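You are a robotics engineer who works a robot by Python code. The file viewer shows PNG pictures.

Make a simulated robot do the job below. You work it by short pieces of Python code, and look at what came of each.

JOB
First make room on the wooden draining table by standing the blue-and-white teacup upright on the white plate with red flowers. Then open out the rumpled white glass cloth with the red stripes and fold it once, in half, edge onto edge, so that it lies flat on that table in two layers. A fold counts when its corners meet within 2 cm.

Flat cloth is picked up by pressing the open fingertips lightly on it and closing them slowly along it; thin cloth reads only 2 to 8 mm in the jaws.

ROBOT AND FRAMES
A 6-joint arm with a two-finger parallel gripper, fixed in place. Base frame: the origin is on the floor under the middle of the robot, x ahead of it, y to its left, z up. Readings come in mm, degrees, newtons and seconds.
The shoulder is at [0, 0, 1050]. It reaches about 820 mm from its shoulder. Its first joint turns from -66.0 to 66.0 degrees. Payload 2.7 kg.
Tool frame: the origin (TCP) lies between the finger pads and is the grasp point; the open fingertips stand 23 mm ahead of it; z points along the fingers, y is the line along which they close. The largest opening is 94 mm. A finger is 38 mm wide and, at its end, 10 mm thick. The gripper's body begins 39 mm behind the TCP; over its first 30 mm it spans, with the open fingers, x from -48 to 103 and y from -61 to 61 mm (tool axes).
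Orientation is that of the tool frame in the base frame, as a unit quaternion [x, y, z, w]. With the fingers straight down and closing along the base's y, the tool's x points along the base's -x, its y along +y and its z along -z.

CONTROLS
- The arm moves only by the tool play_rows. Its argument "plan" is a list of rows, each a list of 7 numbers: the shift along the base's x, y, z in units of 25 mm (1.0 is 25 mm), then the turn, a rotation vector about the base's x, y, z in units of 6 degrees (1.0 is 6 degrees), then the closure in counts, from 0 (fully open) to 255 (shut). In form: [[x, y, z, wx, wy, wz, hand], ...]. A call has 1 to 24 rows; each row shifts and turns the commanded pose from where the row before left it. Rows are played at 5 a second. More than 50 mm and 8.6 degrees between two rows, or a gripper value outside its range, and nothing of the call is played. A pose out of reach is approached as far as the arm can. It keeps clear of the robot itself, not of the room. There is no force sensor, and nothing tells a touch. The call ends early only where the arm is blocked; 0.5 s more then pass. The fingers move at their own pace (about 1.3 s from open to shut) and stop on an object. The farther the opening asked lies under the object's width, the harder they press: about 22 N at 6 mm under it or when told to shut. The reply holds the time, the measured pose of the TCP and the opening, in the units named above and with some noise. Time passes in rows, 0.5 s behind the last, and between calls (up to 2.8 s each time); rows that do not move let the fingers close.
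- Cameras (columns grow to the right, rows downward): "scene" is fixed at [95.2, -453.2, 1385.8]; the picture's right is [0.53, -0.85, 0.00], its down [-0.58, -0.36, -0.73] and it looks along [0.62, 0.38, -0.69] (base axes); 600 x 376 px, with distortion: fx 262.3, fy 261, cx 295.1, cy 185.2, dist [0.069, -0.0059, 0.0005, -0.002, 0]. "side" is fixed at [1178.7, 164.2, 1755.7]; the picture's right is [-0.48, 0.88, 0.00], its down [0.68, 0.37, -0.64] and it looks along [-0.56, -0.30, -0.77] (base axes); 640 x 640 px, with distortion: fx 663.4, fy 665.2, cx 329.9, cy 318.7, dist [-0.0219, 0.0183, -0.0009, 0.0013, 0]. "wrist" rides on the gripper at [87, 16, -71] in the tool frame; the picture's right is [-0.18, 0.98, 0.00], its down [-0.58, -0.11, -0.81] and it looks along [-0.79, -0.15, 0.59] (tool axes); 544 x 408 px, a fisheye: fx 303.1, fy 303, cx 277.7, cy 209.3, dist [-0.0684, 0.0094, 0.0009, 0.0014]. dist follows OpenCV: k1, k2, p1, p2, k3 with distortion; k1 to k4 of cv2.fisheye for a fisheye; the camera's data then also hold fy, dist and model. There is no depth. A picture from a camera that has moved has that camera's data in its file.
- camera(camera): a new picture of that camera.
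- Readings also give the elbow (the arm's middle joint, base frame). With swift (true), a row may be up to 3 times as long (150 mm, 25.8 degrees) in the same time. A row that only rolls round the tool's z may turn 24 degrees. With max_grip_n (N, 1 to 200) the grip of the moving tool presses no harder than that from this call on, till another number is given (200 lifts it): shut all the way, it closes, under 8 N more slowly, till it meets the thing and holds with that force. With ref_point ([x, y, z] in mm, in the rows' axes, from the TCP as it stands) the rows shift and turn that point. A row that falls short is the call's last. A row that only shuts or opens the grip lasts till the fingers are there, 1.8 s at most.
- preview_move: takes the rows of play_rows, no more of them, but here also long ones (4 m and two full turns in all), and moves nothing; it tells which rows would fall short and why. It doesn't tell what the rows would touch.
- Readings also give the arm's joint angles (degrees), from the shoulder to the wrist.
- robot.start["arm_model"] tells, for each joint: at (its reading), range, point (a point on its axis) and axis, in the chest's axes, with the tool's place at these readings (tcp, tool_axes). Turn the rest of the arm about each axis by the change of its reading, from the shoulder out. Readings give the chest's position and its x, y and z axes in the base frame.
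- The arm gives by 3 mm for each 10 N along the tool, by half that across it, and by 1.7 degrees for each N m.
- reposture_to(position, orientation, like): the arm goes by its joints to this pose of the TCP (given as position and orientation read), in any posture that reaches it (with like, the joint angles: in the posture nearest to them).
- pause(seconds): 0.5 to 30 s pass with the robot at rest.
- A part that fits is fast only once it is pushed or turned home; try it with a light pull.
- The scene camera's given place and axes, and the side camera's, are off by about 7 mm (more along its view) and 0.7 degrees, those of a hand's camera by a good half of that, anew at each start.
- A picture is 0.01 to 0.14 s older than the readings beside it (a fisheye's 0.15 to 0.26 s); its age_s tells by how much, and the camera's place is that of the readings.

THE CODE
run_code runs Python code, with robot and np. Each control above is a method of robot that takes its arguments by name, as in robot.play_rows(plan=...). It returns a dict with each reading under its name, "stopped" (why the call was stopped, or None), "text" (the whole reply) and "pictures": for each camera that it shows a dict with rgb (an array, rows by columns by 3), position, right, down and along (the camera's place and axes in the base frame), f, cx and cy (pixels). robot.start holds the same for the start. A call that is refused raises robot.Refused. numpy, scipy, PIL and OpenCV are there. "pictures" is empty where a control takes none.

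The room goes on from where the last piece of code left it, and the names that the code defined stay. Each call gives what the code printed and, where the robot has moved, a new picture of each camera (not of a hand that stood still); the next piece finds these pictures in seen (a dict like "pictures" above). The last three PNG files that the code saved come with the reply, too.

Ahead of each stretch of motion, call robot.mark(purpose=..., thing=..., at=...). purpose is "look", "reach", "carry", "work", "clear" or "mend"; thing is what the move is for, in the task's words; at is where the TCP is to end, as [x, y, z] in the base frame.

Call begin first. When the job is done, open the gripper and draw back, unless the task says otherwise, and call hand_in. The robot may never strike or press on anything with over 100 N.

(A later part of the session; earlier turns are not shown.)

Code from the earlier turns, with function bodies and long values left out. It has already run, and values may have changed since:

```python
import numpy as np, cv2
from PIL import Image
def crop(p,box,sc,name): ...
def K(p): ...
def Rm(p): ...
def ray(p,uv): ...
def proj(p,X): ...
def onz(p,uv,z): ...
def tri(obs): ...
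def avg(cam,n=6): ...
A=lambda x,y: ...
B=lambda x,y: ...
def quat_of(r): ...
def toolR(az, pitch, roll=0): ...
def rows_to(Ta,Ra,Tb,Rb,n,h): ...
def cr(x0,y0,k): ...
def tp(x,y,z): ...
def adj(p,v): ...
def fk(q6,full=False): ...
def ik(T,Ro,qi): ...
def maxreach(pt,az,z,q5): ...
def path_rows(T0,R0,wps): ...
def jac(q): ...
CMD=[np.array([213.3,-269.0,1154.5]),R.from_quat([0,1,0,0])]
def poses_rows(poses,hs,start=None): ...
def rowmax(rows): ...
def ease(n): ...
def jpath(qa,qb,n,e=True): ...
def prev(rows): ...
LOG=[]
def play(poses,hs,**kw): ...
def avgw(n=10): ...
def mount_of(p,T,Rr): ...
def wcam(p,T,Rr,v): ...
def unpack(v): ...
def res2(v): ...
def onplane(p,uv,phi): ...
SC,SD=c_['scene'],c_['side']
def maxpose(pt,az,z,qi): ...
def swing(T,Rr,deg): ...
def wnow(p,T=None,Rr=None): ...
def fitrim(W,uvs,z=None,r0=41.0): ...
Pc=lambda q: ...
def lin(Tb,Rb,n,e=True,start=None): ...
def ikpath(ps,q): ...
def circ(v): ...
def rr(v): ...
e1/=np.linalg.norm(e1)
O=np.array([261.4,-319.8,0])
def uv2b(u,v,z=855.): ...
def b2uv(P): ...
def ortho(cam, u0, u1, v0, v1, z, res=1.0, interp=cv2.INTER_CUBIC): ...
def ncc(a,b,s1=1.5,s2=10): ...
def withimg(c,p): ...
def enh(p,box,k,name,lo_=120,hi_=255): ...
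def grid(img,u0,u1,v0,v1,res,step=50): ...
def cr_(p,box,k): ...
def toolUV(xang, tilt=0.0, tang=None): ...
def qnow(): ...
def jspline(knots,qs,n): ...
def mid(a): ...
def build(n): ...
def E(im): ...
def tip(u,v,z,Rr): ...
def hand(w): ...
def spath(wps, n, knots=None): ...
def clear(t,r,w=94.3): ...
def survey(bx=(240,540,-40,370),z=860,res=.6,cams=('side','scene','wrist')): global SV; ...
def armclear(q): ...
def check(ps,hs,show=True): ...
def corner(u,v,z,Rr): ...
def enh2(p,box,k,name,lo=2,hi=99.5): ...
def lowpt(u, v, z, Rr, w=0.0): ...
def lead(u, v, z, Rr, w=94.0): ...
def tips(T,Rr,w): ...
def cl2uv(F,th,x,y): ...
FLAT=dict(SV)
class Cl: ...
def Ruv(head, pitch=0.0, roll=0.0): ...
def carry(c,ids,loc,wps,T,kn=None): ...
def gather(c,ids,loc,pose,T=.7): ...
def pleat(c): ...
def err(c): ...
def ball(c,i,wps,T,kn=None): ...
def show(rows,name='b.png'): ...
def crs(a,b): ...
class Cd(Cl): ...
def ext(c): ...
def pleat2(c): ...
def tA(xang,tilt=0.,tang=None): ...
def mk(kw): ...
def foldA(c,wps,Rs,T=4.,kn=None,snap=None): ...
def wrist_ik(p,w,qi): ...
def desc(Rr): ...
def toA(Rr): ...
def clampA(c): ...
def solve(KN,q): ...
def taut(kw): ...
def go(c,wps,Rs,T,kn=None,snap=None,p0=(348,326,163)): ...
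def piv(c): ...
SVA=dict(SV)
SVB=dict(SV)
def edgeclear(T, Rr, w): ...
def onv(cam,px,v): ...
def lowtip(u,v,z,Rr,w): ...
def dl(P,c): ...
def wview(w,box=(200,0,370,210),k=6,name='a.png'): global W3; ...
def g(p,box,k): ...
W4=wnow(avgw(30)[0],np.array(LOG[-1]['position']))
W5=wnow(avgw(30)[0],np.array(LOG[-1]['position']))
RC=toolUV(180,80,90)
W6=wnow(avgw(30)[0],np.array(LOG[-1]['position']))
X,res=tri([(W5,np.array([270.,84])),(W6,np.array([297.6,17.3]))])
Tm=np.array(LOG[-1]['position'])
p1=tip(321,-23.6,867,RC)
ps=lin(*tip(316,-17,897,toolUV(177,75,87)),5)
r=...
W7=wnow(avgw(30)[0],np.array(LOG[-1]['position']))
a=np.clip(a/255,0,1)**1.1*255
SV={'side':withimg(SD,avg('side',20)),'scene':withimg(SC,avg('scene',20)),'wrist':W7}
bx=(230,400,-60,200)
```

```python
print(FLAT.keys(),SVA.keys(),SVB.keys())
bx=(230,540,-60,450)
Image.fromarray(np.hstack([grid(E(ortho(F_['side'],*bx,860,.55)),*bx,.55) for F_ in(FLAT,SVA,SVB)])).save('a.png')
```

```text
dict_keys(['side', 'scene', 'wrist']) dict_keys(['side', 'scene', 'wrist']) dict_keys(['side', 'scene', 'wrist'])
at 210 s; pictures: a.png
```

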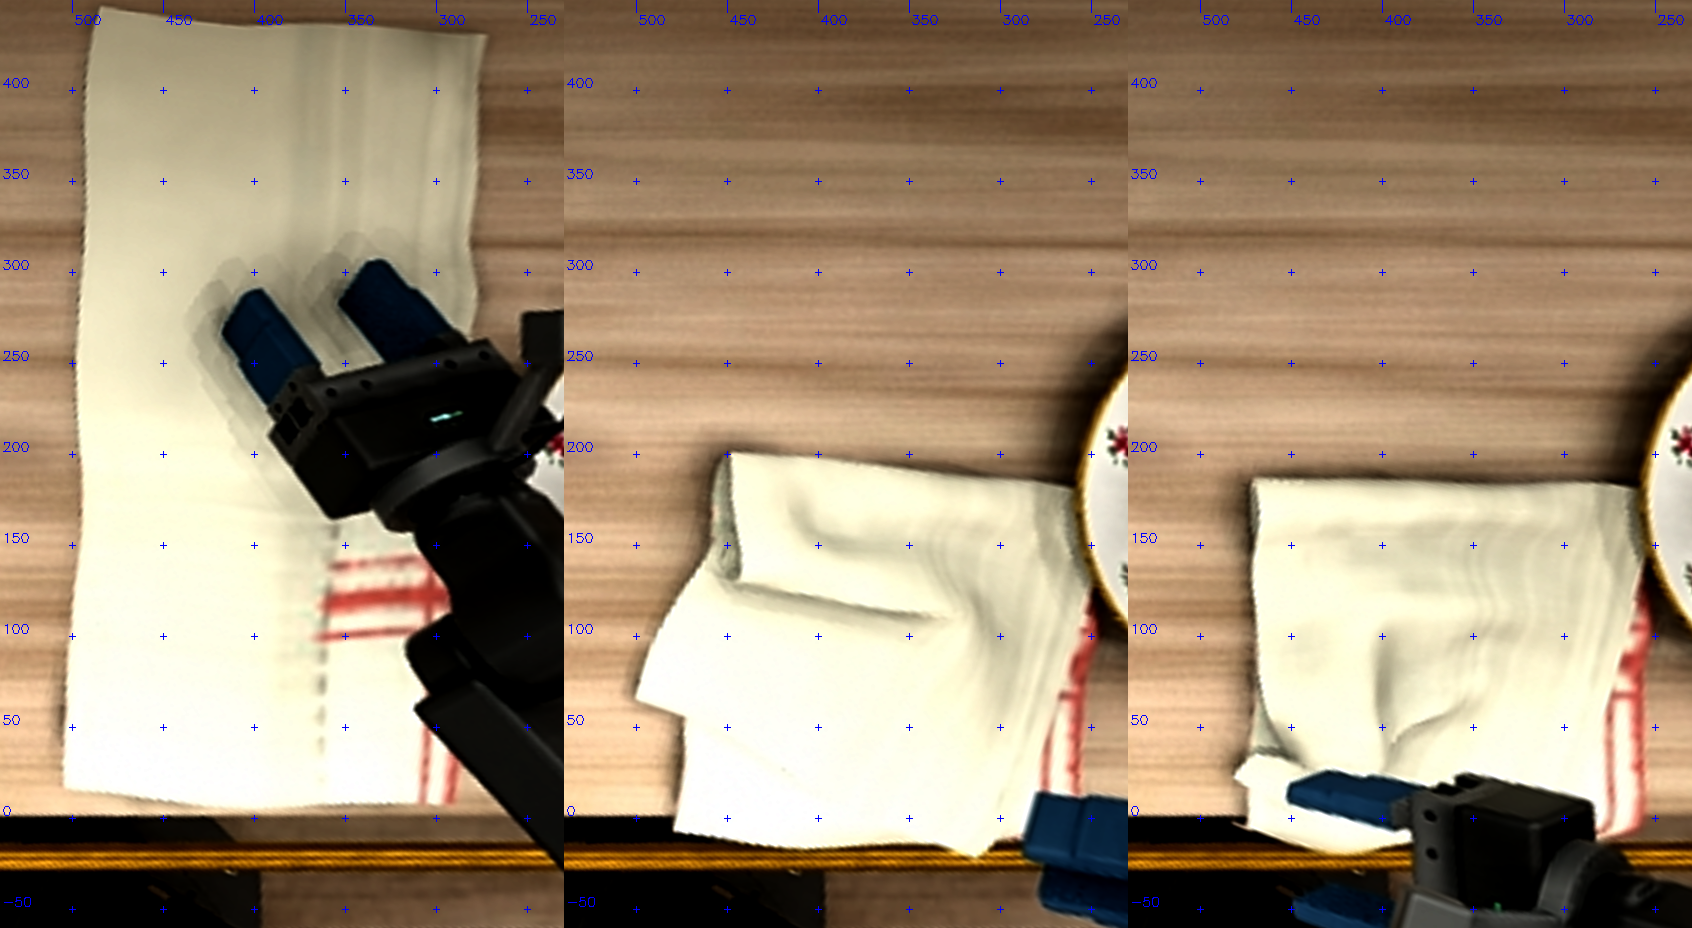

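```python
sc=SV['scene'];sd=SV['side']
for nm,ob in [('corner',[(W5,(270.,84)),(W6,(297.6,17.3)),(W7,(230+557/4-.5,82/4-.5))]),
              ('corner67',[(W6,(297.6,17.3)),(W7,(230+557/4-.5,82/4-.5))]),
              ('thin end',[(W5,(241.3,116.3)),(W6,(267,45.5)),(W7,(230+468/4-.5,160/4-.5))]),
              ('thin end67',[(W6,(267,45.5)),(W7,(230+468/4-.5,160/4-.5))])]:
    X,res=tri([(c,np.array(p)) for c,p in ob]);print(nm,b2uv(X),res)
enh(sc,(240,180,300,220),20,'a.png',60)
enh(sd,(320,285,410,330),14,'b.png',100)
Image.fromarray(np.hstack([g(p,(190,0,400,260),3) for p in(W4,W5,W6)])).save('c.png')
```

```text
corner [275.9  -1.6 842.3] [array([-1.4, -0.3]), array([1.5, 0.7]), array([ 0.1, -0.2])]
corner67 [275.2  -3.  843.1] [array([-0. ,  0.4]), array([ 0. , -0.4])]
thin end [280.5 -12.1 857.4] [array([-1.3, -2.3]), array([-0.1, -1.5]), array([1.5, 4.1])]
thin end67 [280.8 -10.1 857.1] [array([ 0.1, -2.7]), array([-0.1,  2.6])]
at 210 s; pictures: a.png, b.png, c.png
```

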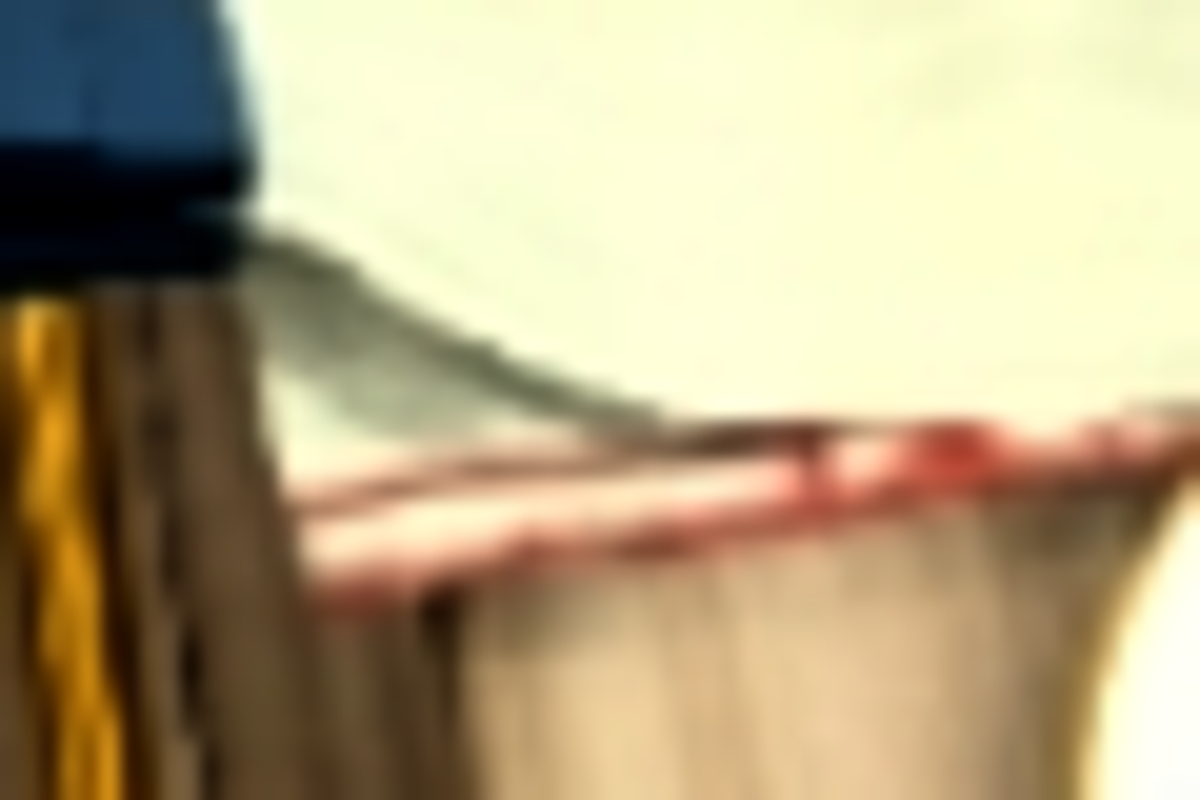

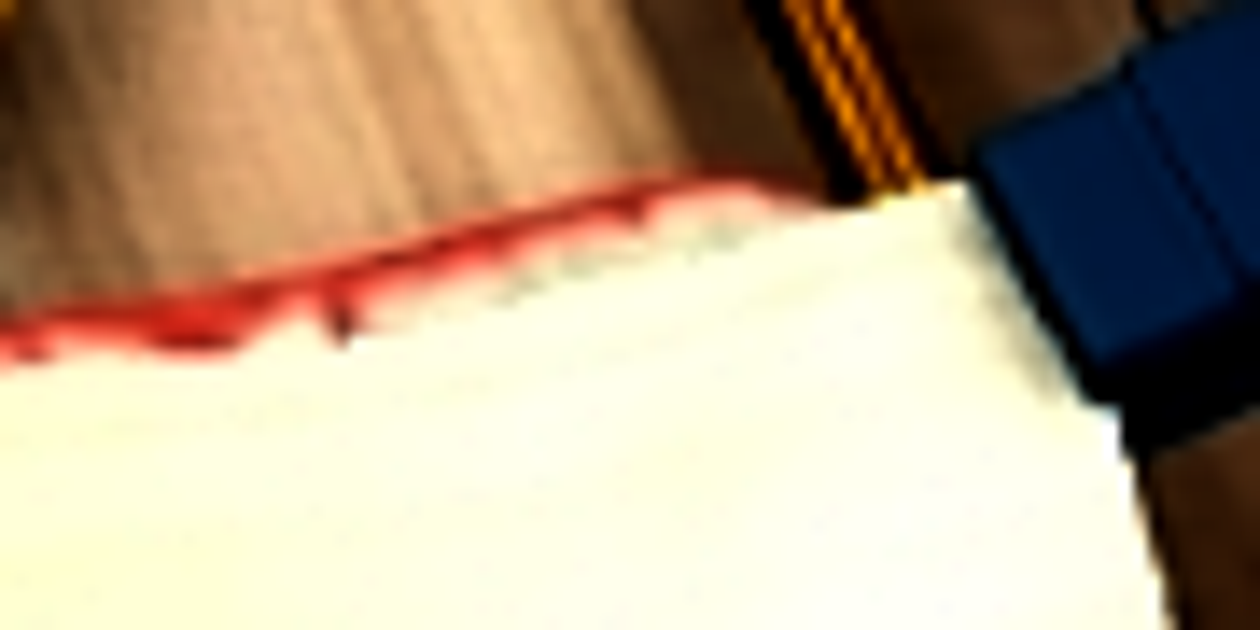

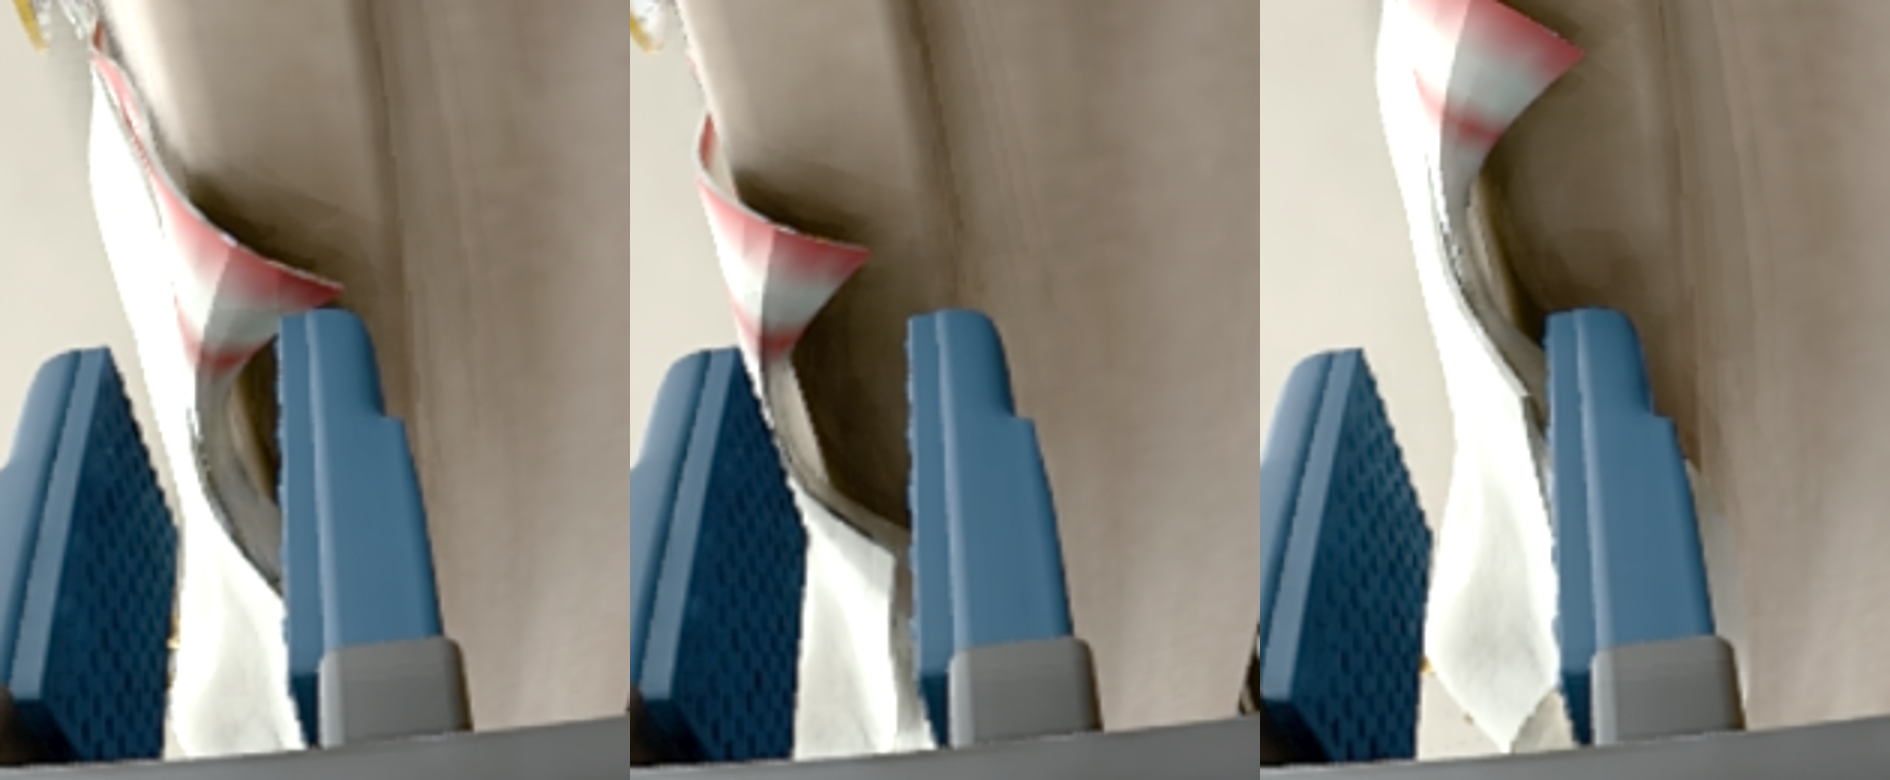

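```python
def atA(u,v,z,hd,tl):
    Rr=toolUV(hd+90,tl,hd);return uv2b(u,v,z)-Rr.apply([15,0,14]),Rr
print(b2uv(CMD[0]+CMD[1].apply([15,0,14])))
P=spath([atA(290,-18,925,83,68),atA(266,-17,938,76,63)],9,[0,.45,1])
print(check(P,255,False))
r=play(P,[255]*len(P))
survey(bx=(200,530,-80,260),z=860,res=.6)
enh(SV['side'],(260,250,450,440),6,'c.png',120)
enh(SV['scene'],(215,135,335,225),10,'b.png',100)
```

```text
[300.6 -24.9 899.3]
[8.8 2.2] every row is in reach min clear (tips, body, cup, arm-cup, arm-table) [ 37.9   5.3 168.  219.   34. ]
True
t 212.3 pos [434.0, -100.0, 943.4] err [-0.8  0.6 -1. ] [ 0.2 -0.   0. ] w 1.9 q [-2.5, 28.5, 0.0, 127.7, 44.8, -44.3, -108.4] stopped None
at 213 s; pictures: scene, wrist, side, a.png, c.png, b.png
```

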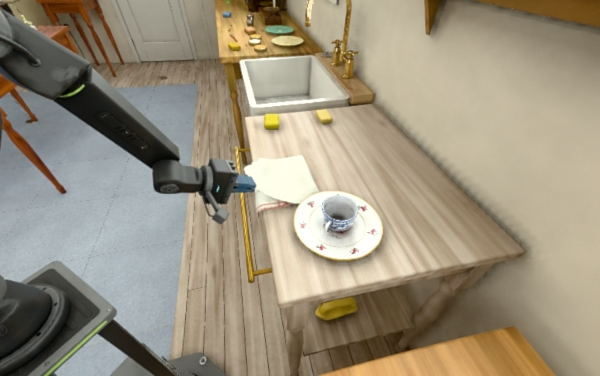

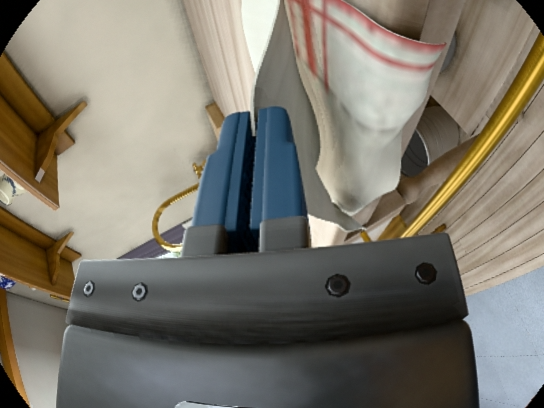

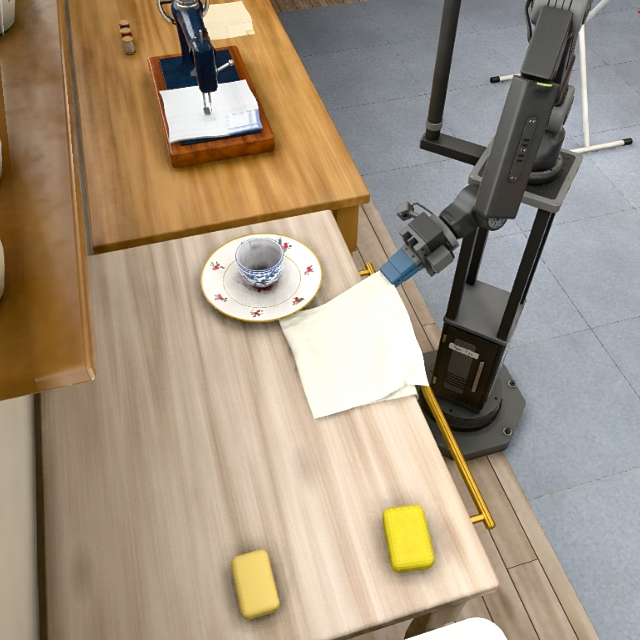

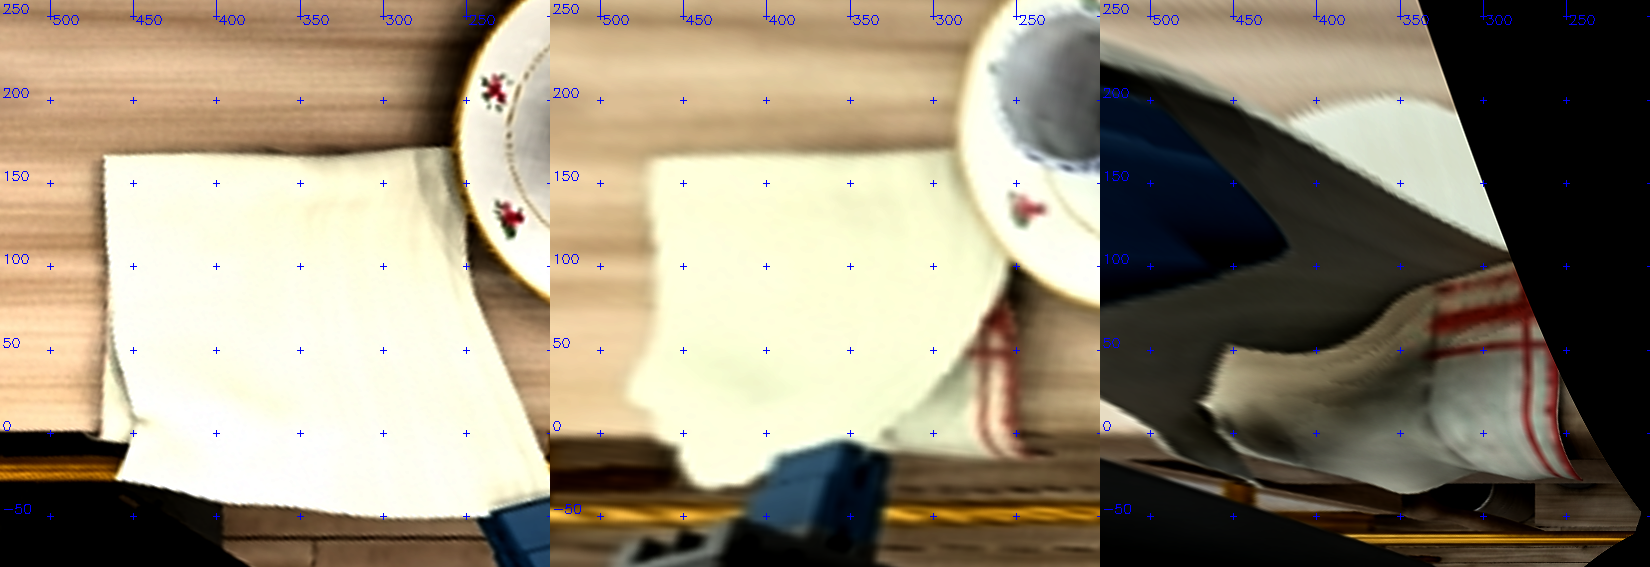

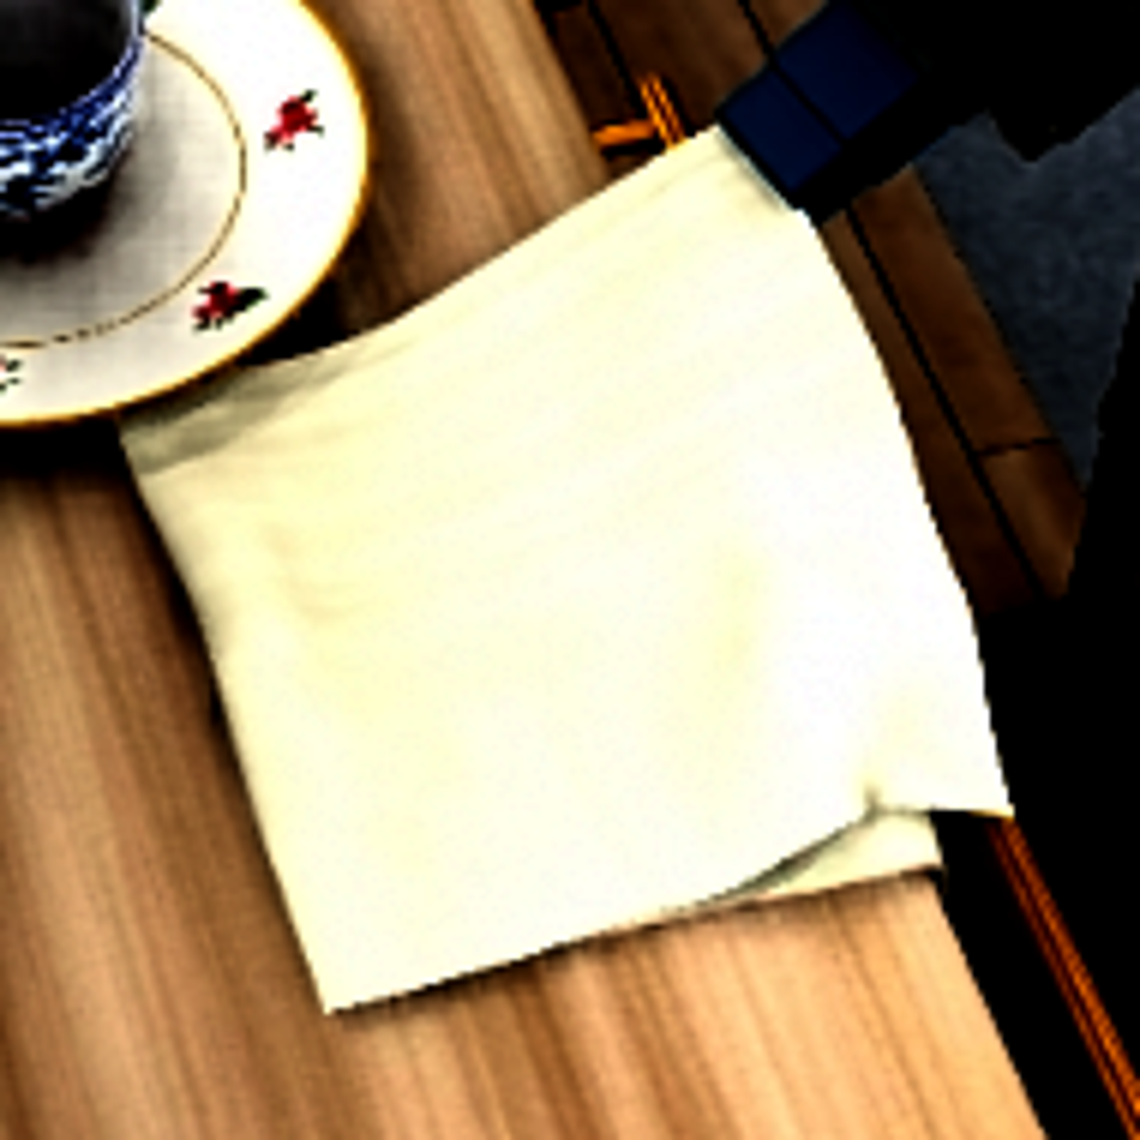

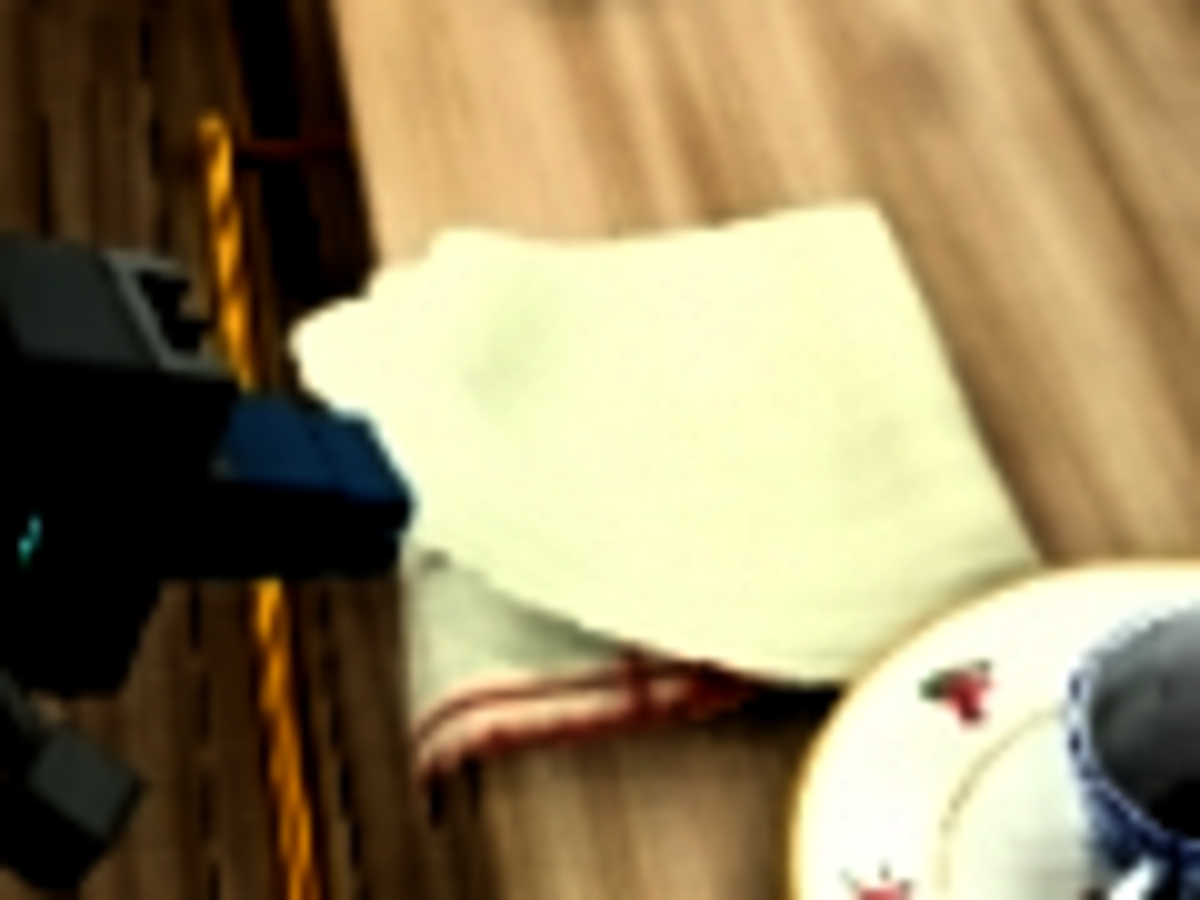

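```python
W8=wnow(avgw(20)[0],np.array(LOG[-1]['position']));sd=withimg(SD,avg('side',20));sc=withimg(SC,avg('scene',20))
a=W8['rgb'].astype(float);a=np.clip(a/255,0,1)**1.0*255
crop({'rgb':a.astype(np.uint8)},(290,130,420,250),9,'a.png')
X,res=tri([(W8,np.array([446.,44])),(sc,np.array([257.,212.8]))]);print('lower red corner',b2uv(X),res)
X,res=tri([(sd,np.array([260+1013/6-.5,250+818/6-.5])),(sc,np.array([215+292/10-.5,135+338/10-.5]))]);print('B',b2uv(X),res,proj(W8,X))
X,res=tri([(sd,np.array([260+872/6-.5,250+812/6-.5])),(sc,np.array([215+445/10-.5,135+230/10-.5]))]);print('crest',b2uv(X),res,proj(W8,X))
X,res=tri([(sd,np.array([260+330/6-.5,250+1012/6-.5])),(sc,np.array([215+872/10-.5,135+203/10-.5]))]);print('fold +u',b2uv(X),res)
# profile of the top's red edge on the plane u=260
def onu(cam,px,u):
    d=ray(cam,np.array(px,float))[0];p=cam['position'];t=(u-(p-O)@e1)/(d@e1);return np.round(b2uv(p+d*t),1)
for x,y in[(800,685),(720,668),(640,643),(560,612),(500,585),(420,540)]: print([onu(sc,(215+x/10-.5,135+y/10-.5),u).tolist() for u in(255,265)])
for x,y in[(250,365),(390,323),(500,258),(600,197),(718,125)]: print([onu(sd,(260+x/6-.5,250+y/6-.5),u).tolist() for u in(255,265)])
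```

```text
lower red corner [258.  -14.6 837.5] [array([-7.1,  3.1]), array([-0.4,  1.5])]
B [453.7 -32.1 847. ] [array([ 0.2, -0. ]), array([0.1, 0. ])] [[370.5 229. ]]
crest [460.1  17.9 878.8] [array([-1.6,  0.3]), array([-0.8, -0.1])] [[315.9 205.9]]
fold +u [468.2 165.  860.5] [array([ 0.6, -0. ]), array([0.3, 0. ])]
[[255.0, 91.1, 862.0], [265.0, 93.5, 851.0]]
[[255.0, 68.9, 873.9], [265.0, 70.7, 863.1]]
[[255.0, 47.4, 888.5], [265.0, 48.9, 878.0]]
[[255.0, 27.0, 904.7], [265.0, 28.0, 894.5]]
[[255.0, 12.3, 917.7], [265.0, 13.0, 907.8]]
[[255.0, -6.2, 937.5], [265.0, -5.9, 928.1]]
[[255.0, 129.5, 866.0], [265.0, 132.0, 878.0]]
[[255.0, 87.0, 871.0], [265.0, 90.0, 883.0]]
[[255.0, 53.7, 889.1], [265.0, 57.1, 900.8]]
[[255.0, 23.9, 906.1], [265.0, 27.7, 917.6]]
[[255.0, -10.9, 925.9], [265.0, -6.5, 937.2]]
at 213 s; pictures: a.png
```

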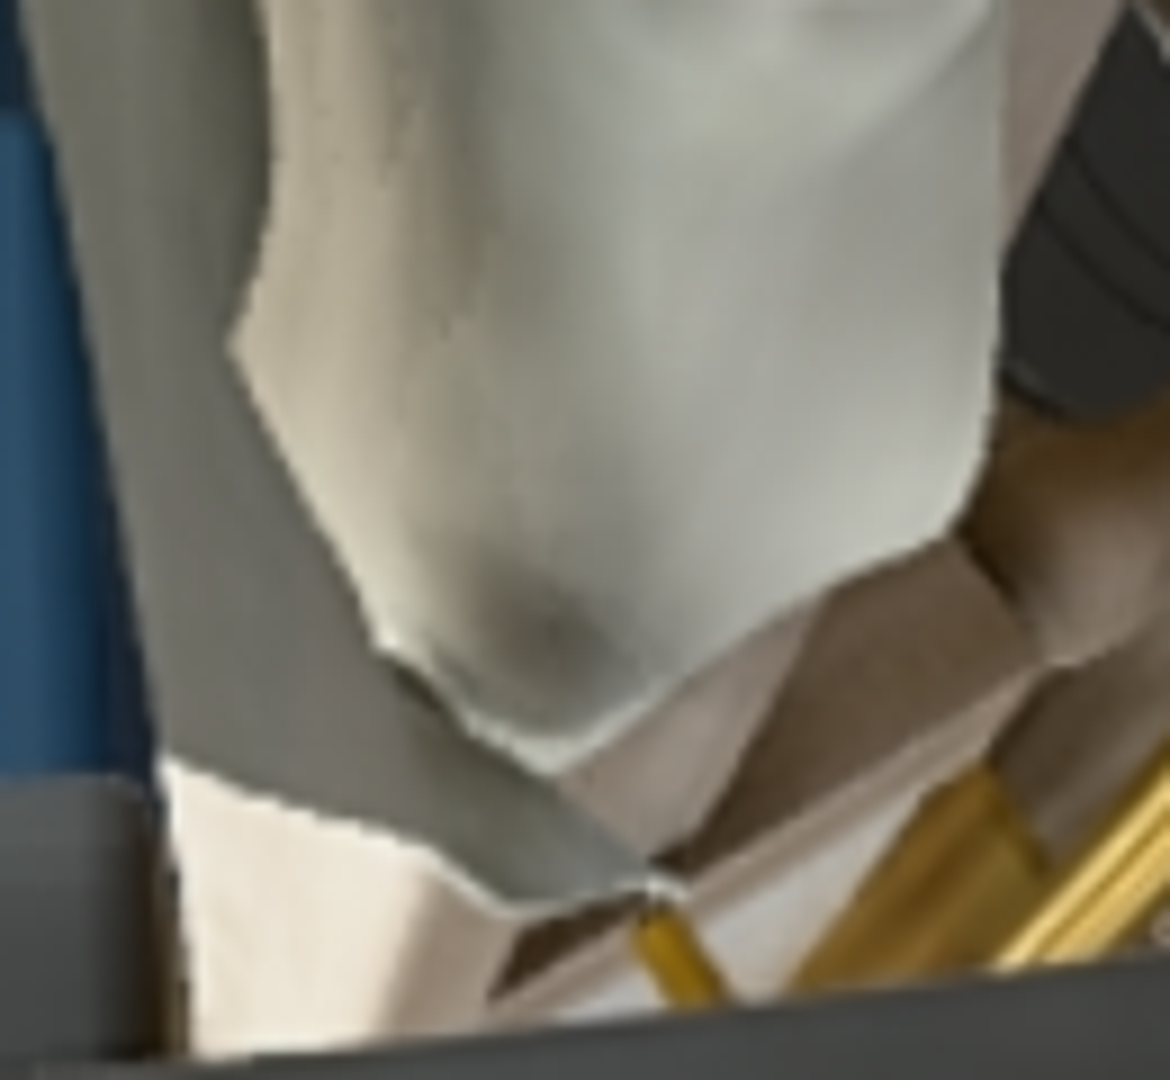

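```python
wps=[atA(259,-24,921,74,66),atA(256,-31.5,900,74,71),atA(255,-36,882,74,76),atA(255,-38,868,74,80)]
for w_ in wps:
    A_=b2uv(w_[0]+w_[1].apply([15,0,14]));print(A_,np.linalg.norm(A_-[253,172,862]),np.linalg.norm(A_-[468,165,862]))
P=spath(wps,10,[0,.26,.5,.74,1])
print(check(P,255,False),edgeclear(*P[-1],2))
r=play(P,[255]*len(P))
survey(bx=(200,530,-80,260),z=860,res=.6)
enh(SV['side'],(260,250,450,440),6,'c.png',120)
a=SV['wrist']['rgb'].astype(float);a=np.clip(a/245,0,1)**.9*255
crop({'rgb':a.astype(np.uint8)},(170,0,420,260),4,'b.png')
```

```text
[259. -24. 921.] 204.77548681421808 287.89407774388144
[256.  -31.5 900. ] 207.0392474870405 291.54802348841275
[255. -36. 882.] 208.96889720721595 293.5472704693403
[255. -38. 868.] 210.09521650908667 294.30256539826496
[10.2  2.2] every row is in reach min clear (tips, body, cup, arm-cup, arm-table) [ -0.4 -41.8 169.  219.  -17. ]
True (31, 82, 47)
t 215.1 pos [410.0, -91.7, 870.3] err [-0.4  1.3 -0.1] [ 0.  -0.1  0.1] w 1.9 q [-6.4, 53.1, 0.0, 129.5, 35.3, -82.2, -88.3] stopped None
at 215 s; pictures: scene, wrist, side, a.png, c.png, b.png
```

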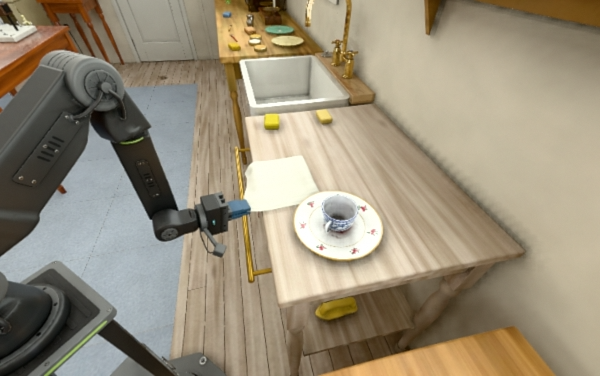

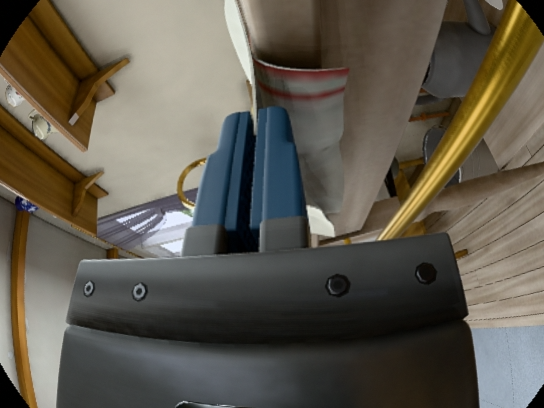

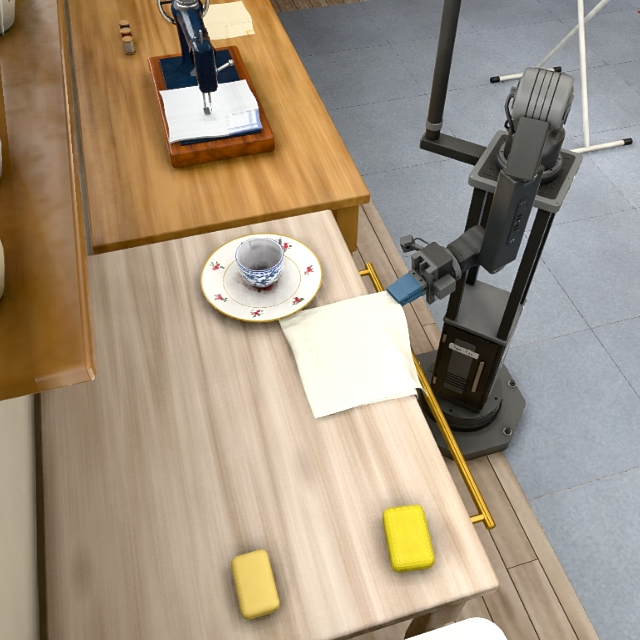

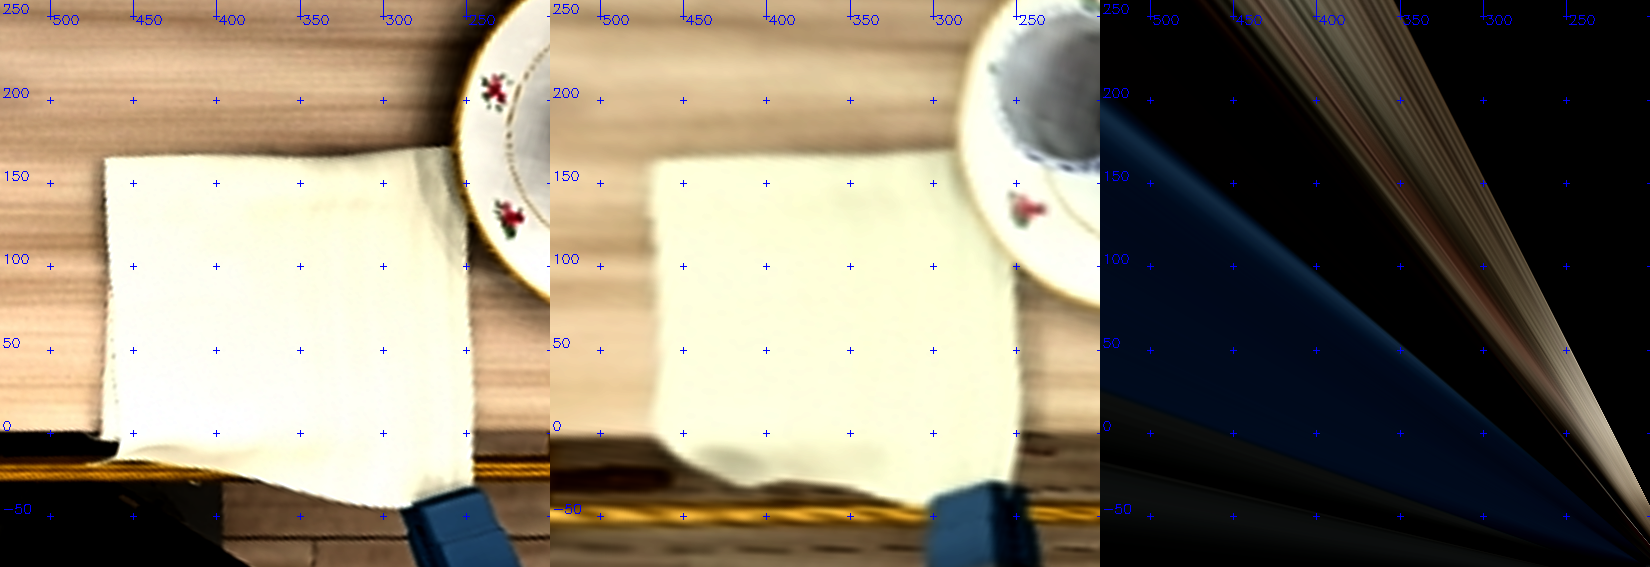

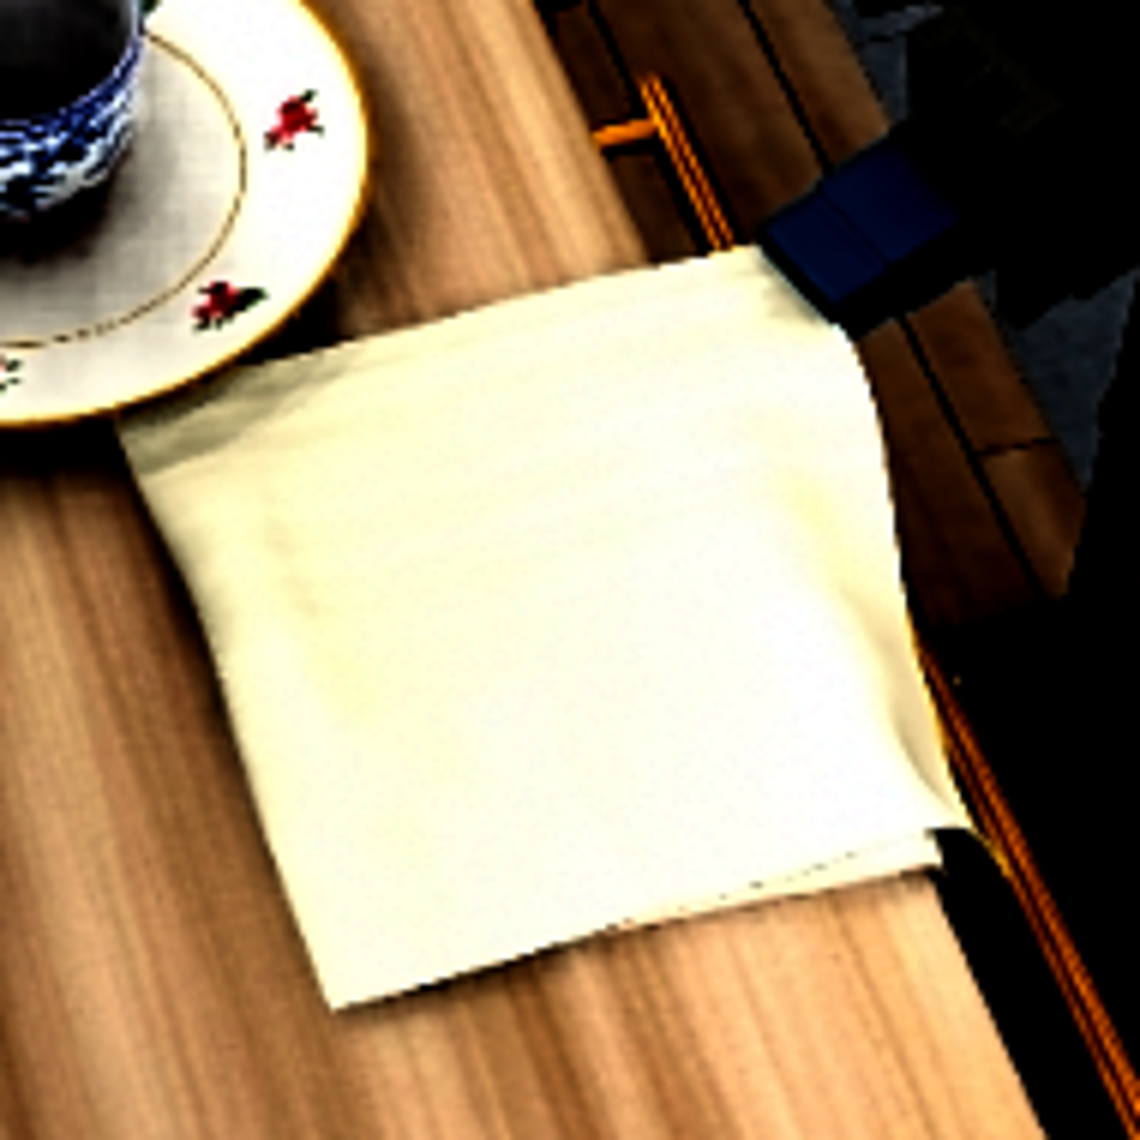

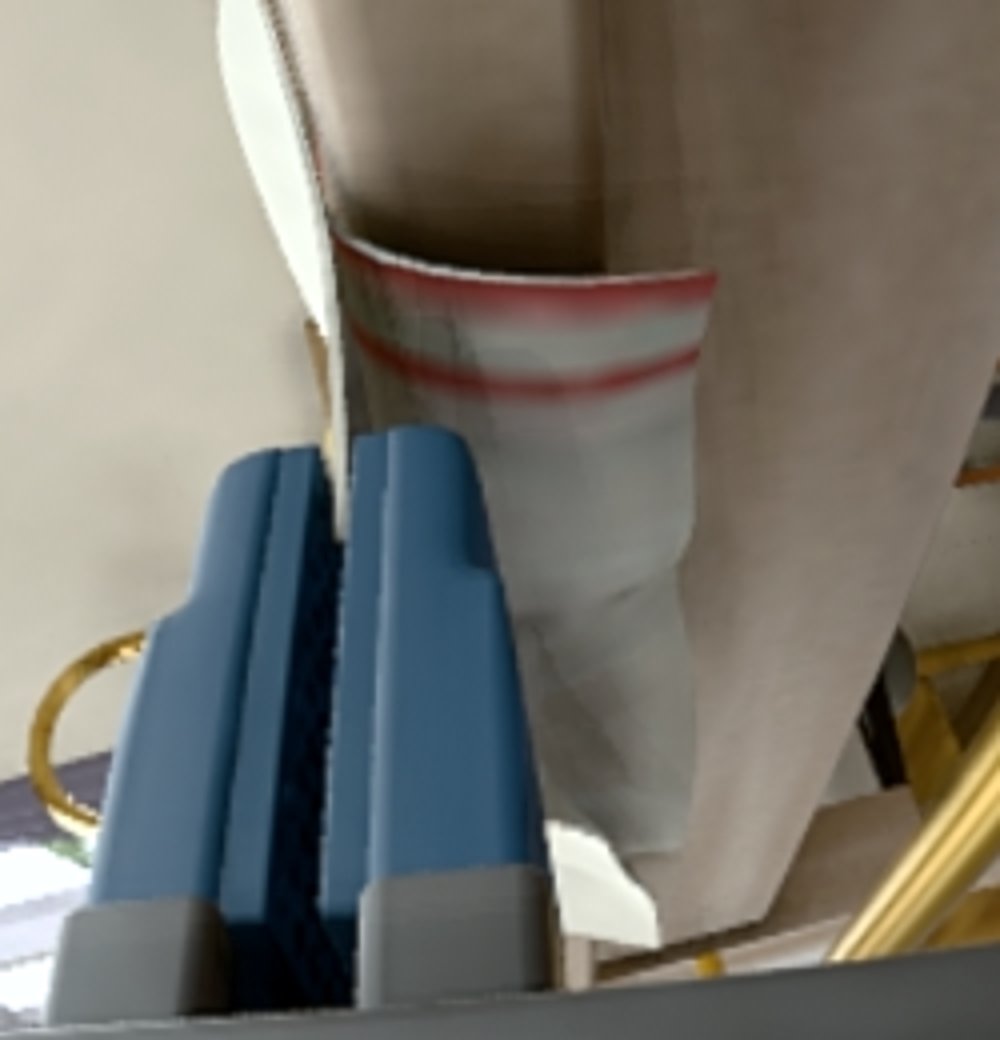

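```python
W9=wnow(avgw(20)[0],np.array(LOG[-1]['position']));sd=withimg(SD,avg('side',20));sc=withimg(SC,avg('scene',20))
a=W9['rgb'].astype(float);a=np.clip(a/255,0,1)**1.0*255
crop({'rgb':a.astype(np.uint8)},(290,180,370,250),12,'a.png')
X,res=tri([(W8,np.array([446.,44])),(W9,np.array([170+717/4-.5,272/4-.5]))]);print('lower red corner',b2uv(X),res)
X,res=tri([(sd,np.array([260+1007/6-.5,250+880/6-.5])),(W9,np.array([170+660/4-.5,946/4-.5]))]);print('B',b2uv(X),res)
X,res=tri([(W8,np.array([290+950/9-.5,130+535/9-.5])),(W9,np.array([170+685/4-.5,850/4-.5]))]);print('lower +u corner?',b2uv(X),res)
for v in(-2,-8,-15):print(onv(W9,np.array([170+685/4-.5,850/4-.5]),v),onv(W8,np.array([290+950/9-.5,130+535/9-.5]),v))
print('A',b2uv(np.array(LOG[-1]['position'])+CMD[1].apply([15,0,14])))
for x,y in[(330,232),(380,258),(450,271),(600,275),(717,272)]: print(onu(W9,(170+x/4-.5,y/4-.5),255))
enh(sd,(380,360,445,425),16,'b.png',100)
```

```text
lower red corner [262.5  -9.5 822. ] [array([0., 0.]), array([-0. , -0.1])]
B [459.8 -30.6 825.8] [array([ 0.1, -0. ]), array([-0. , -0.2])]
lower +u corner? [415.9 -21.2 820.2] [array([0.5, 1.2]), array([-0.2, -1.4])]
[479.1  -2.  809.5] [483.9  -2.  779.8]
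[460.5  -8.  812.7] [461.2  -8.  793.1]
[438.9 -15.  816.5] [434.7 -15.  808.7]
A [255.7 -39.2 867.9]
[255.    1.5 861.8]
[255.   -5.  857.6]
[255.   -9.6 851.2]
[255.  -14.8 837. ]
[255.  -17.2 825.4]
at 215 s; pictures: a.png, b.png
```

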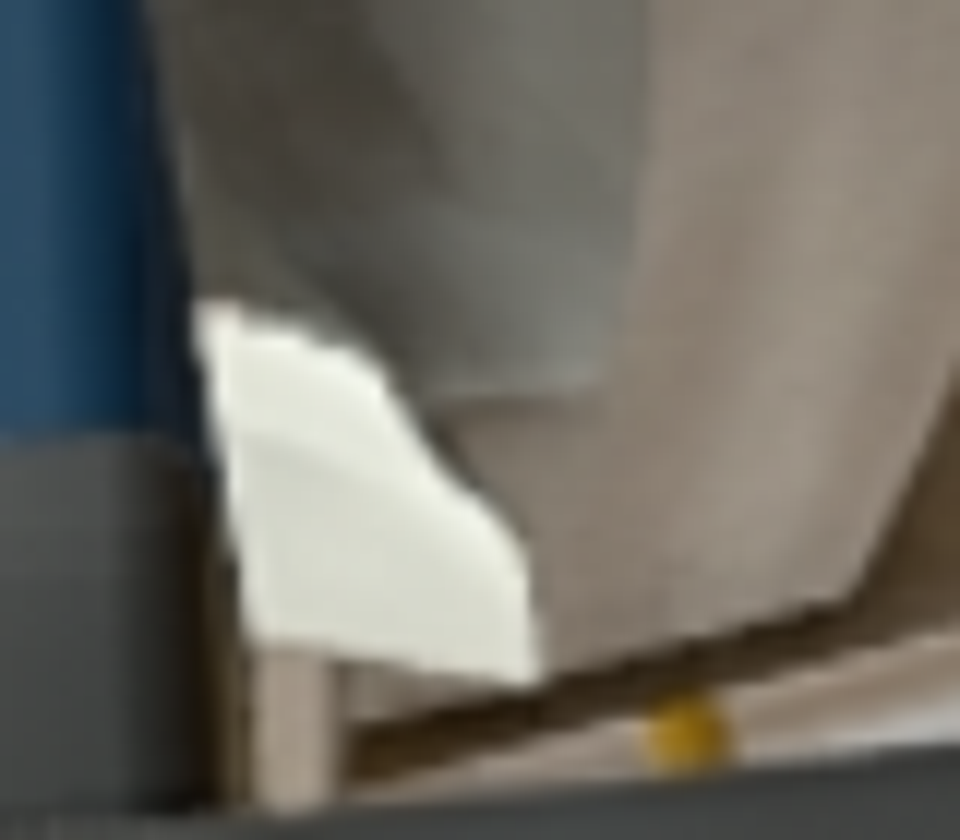

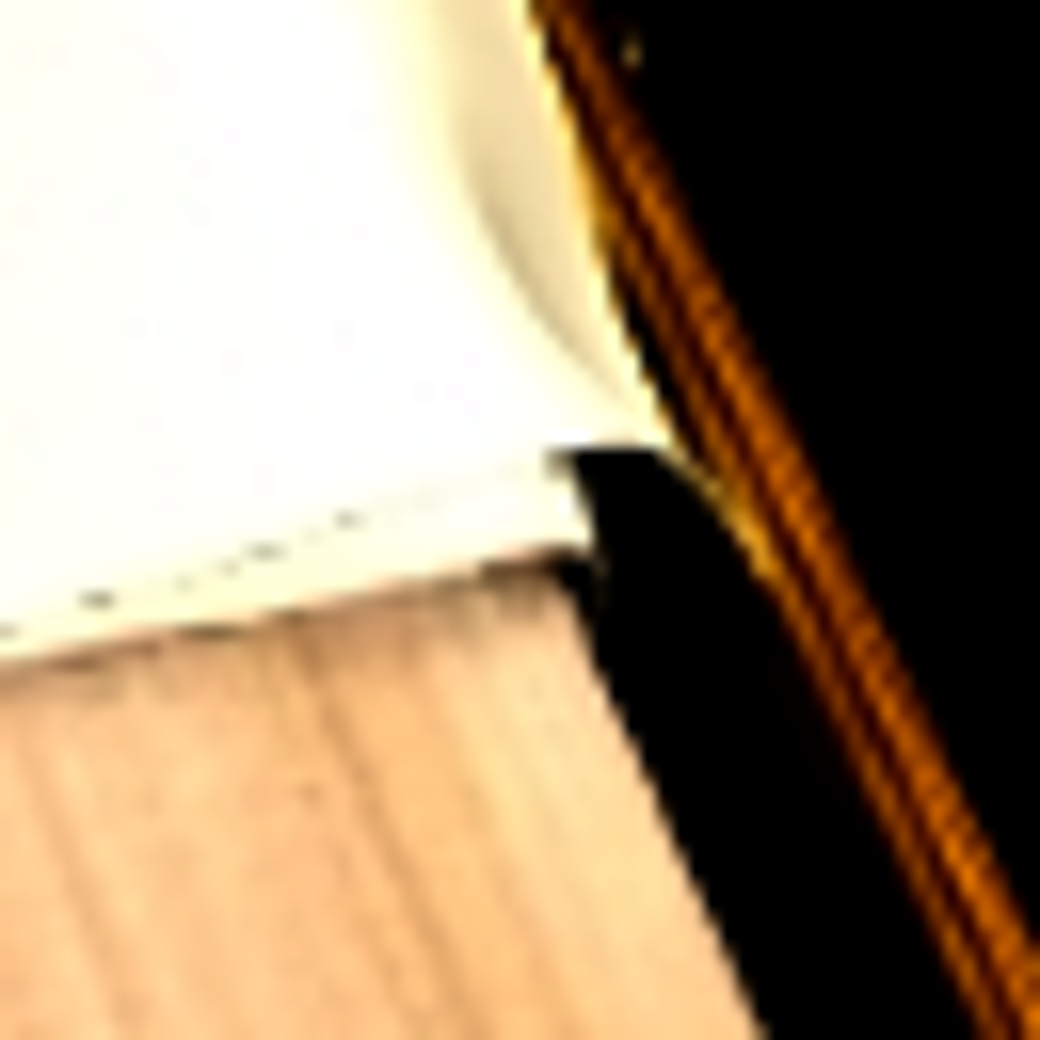

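```python
q=qnow()
for hd,tl in[(90,45),(90,35),(85,45),(80,50),(90,55),(95,40)]:
    Rr=toolUV(hd,tl,hd);qq=q+np.array([0,0,0,40,40,50])
    for uv in[(360,75),(388,143)]:
        t,r_=corner(*uv,863,Rr);qq,e=ik(t,r_,qq);print(hd,tl,uv,qq,round(e,2),clear(t,r_,94),armclear(qq))
```

```text
90 45 (360, 75) [   4.8   46.6  102.3 -102.    27.8  -45.6] 0.0 (6.0, 34.3, 119) (173, 51)
90 45 (388, 143) [  5.4  56.6  81.8 -82.   27.1 -68.5] 0.0 (6.0, 34.3, 128) (161, 51)
90 35 (360, 75) [  3.8  47.2  96.3 -69.6  23.8 -76.5] 0.0 (6.0, 45.9, 117) (164, 60)
90 35 (388, 143) [   4.6   58.7   71.6  -47.4   30.4 -101.9] 0.0 (6.0, 45.9, 125) (156, 60)
85 45 (360, 75) [   6.8   45.9  103.6 -111.1   24.6  -42.1] 0.0 (6.0, 34.3, 119) (169, 51)
85 45 (388, 143) [  6.9  55.5  84.  -88.7  22.7 -66.6] 0.0 (6.0, 34.3, 126) (156, 51)
80 50 (360, 75) [   6.3   45.4  101.5   15.5  -19.  -172. ] 54.97 (6.0, 28.1, 120) (136, 39)
80 50 (388, 143) [   9.1   53.8   82.5   10.4   -7.5 -172. ] 57.28 (6.0, 28.1, 125) (114, 41)
90 55 (360, 75) [   4.    47.1  103.2   26.8  -31.1 -172. ] 72.07 (6.0, 21.8, 121) (148, 25)
90 55 (388, 143) [   8.    54.2   86.    19.8  -19.3 -172. ] 78.57 (6.0, 21.8, 128) (118, 29)
95 40 (360, 75) [  3.   47.6  98.  -81.2  28.4 -60.5] 0.0 (6.0, 40.2, 118) (172, 56)
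95 40 (388, 143) [  3.9  58.5  74.9 -61.6  31.8 -83.9] 0.0 (6.0, 40.2, 126) (163, 56)
at 215 s; pictures: none, as the robot has not moved
```

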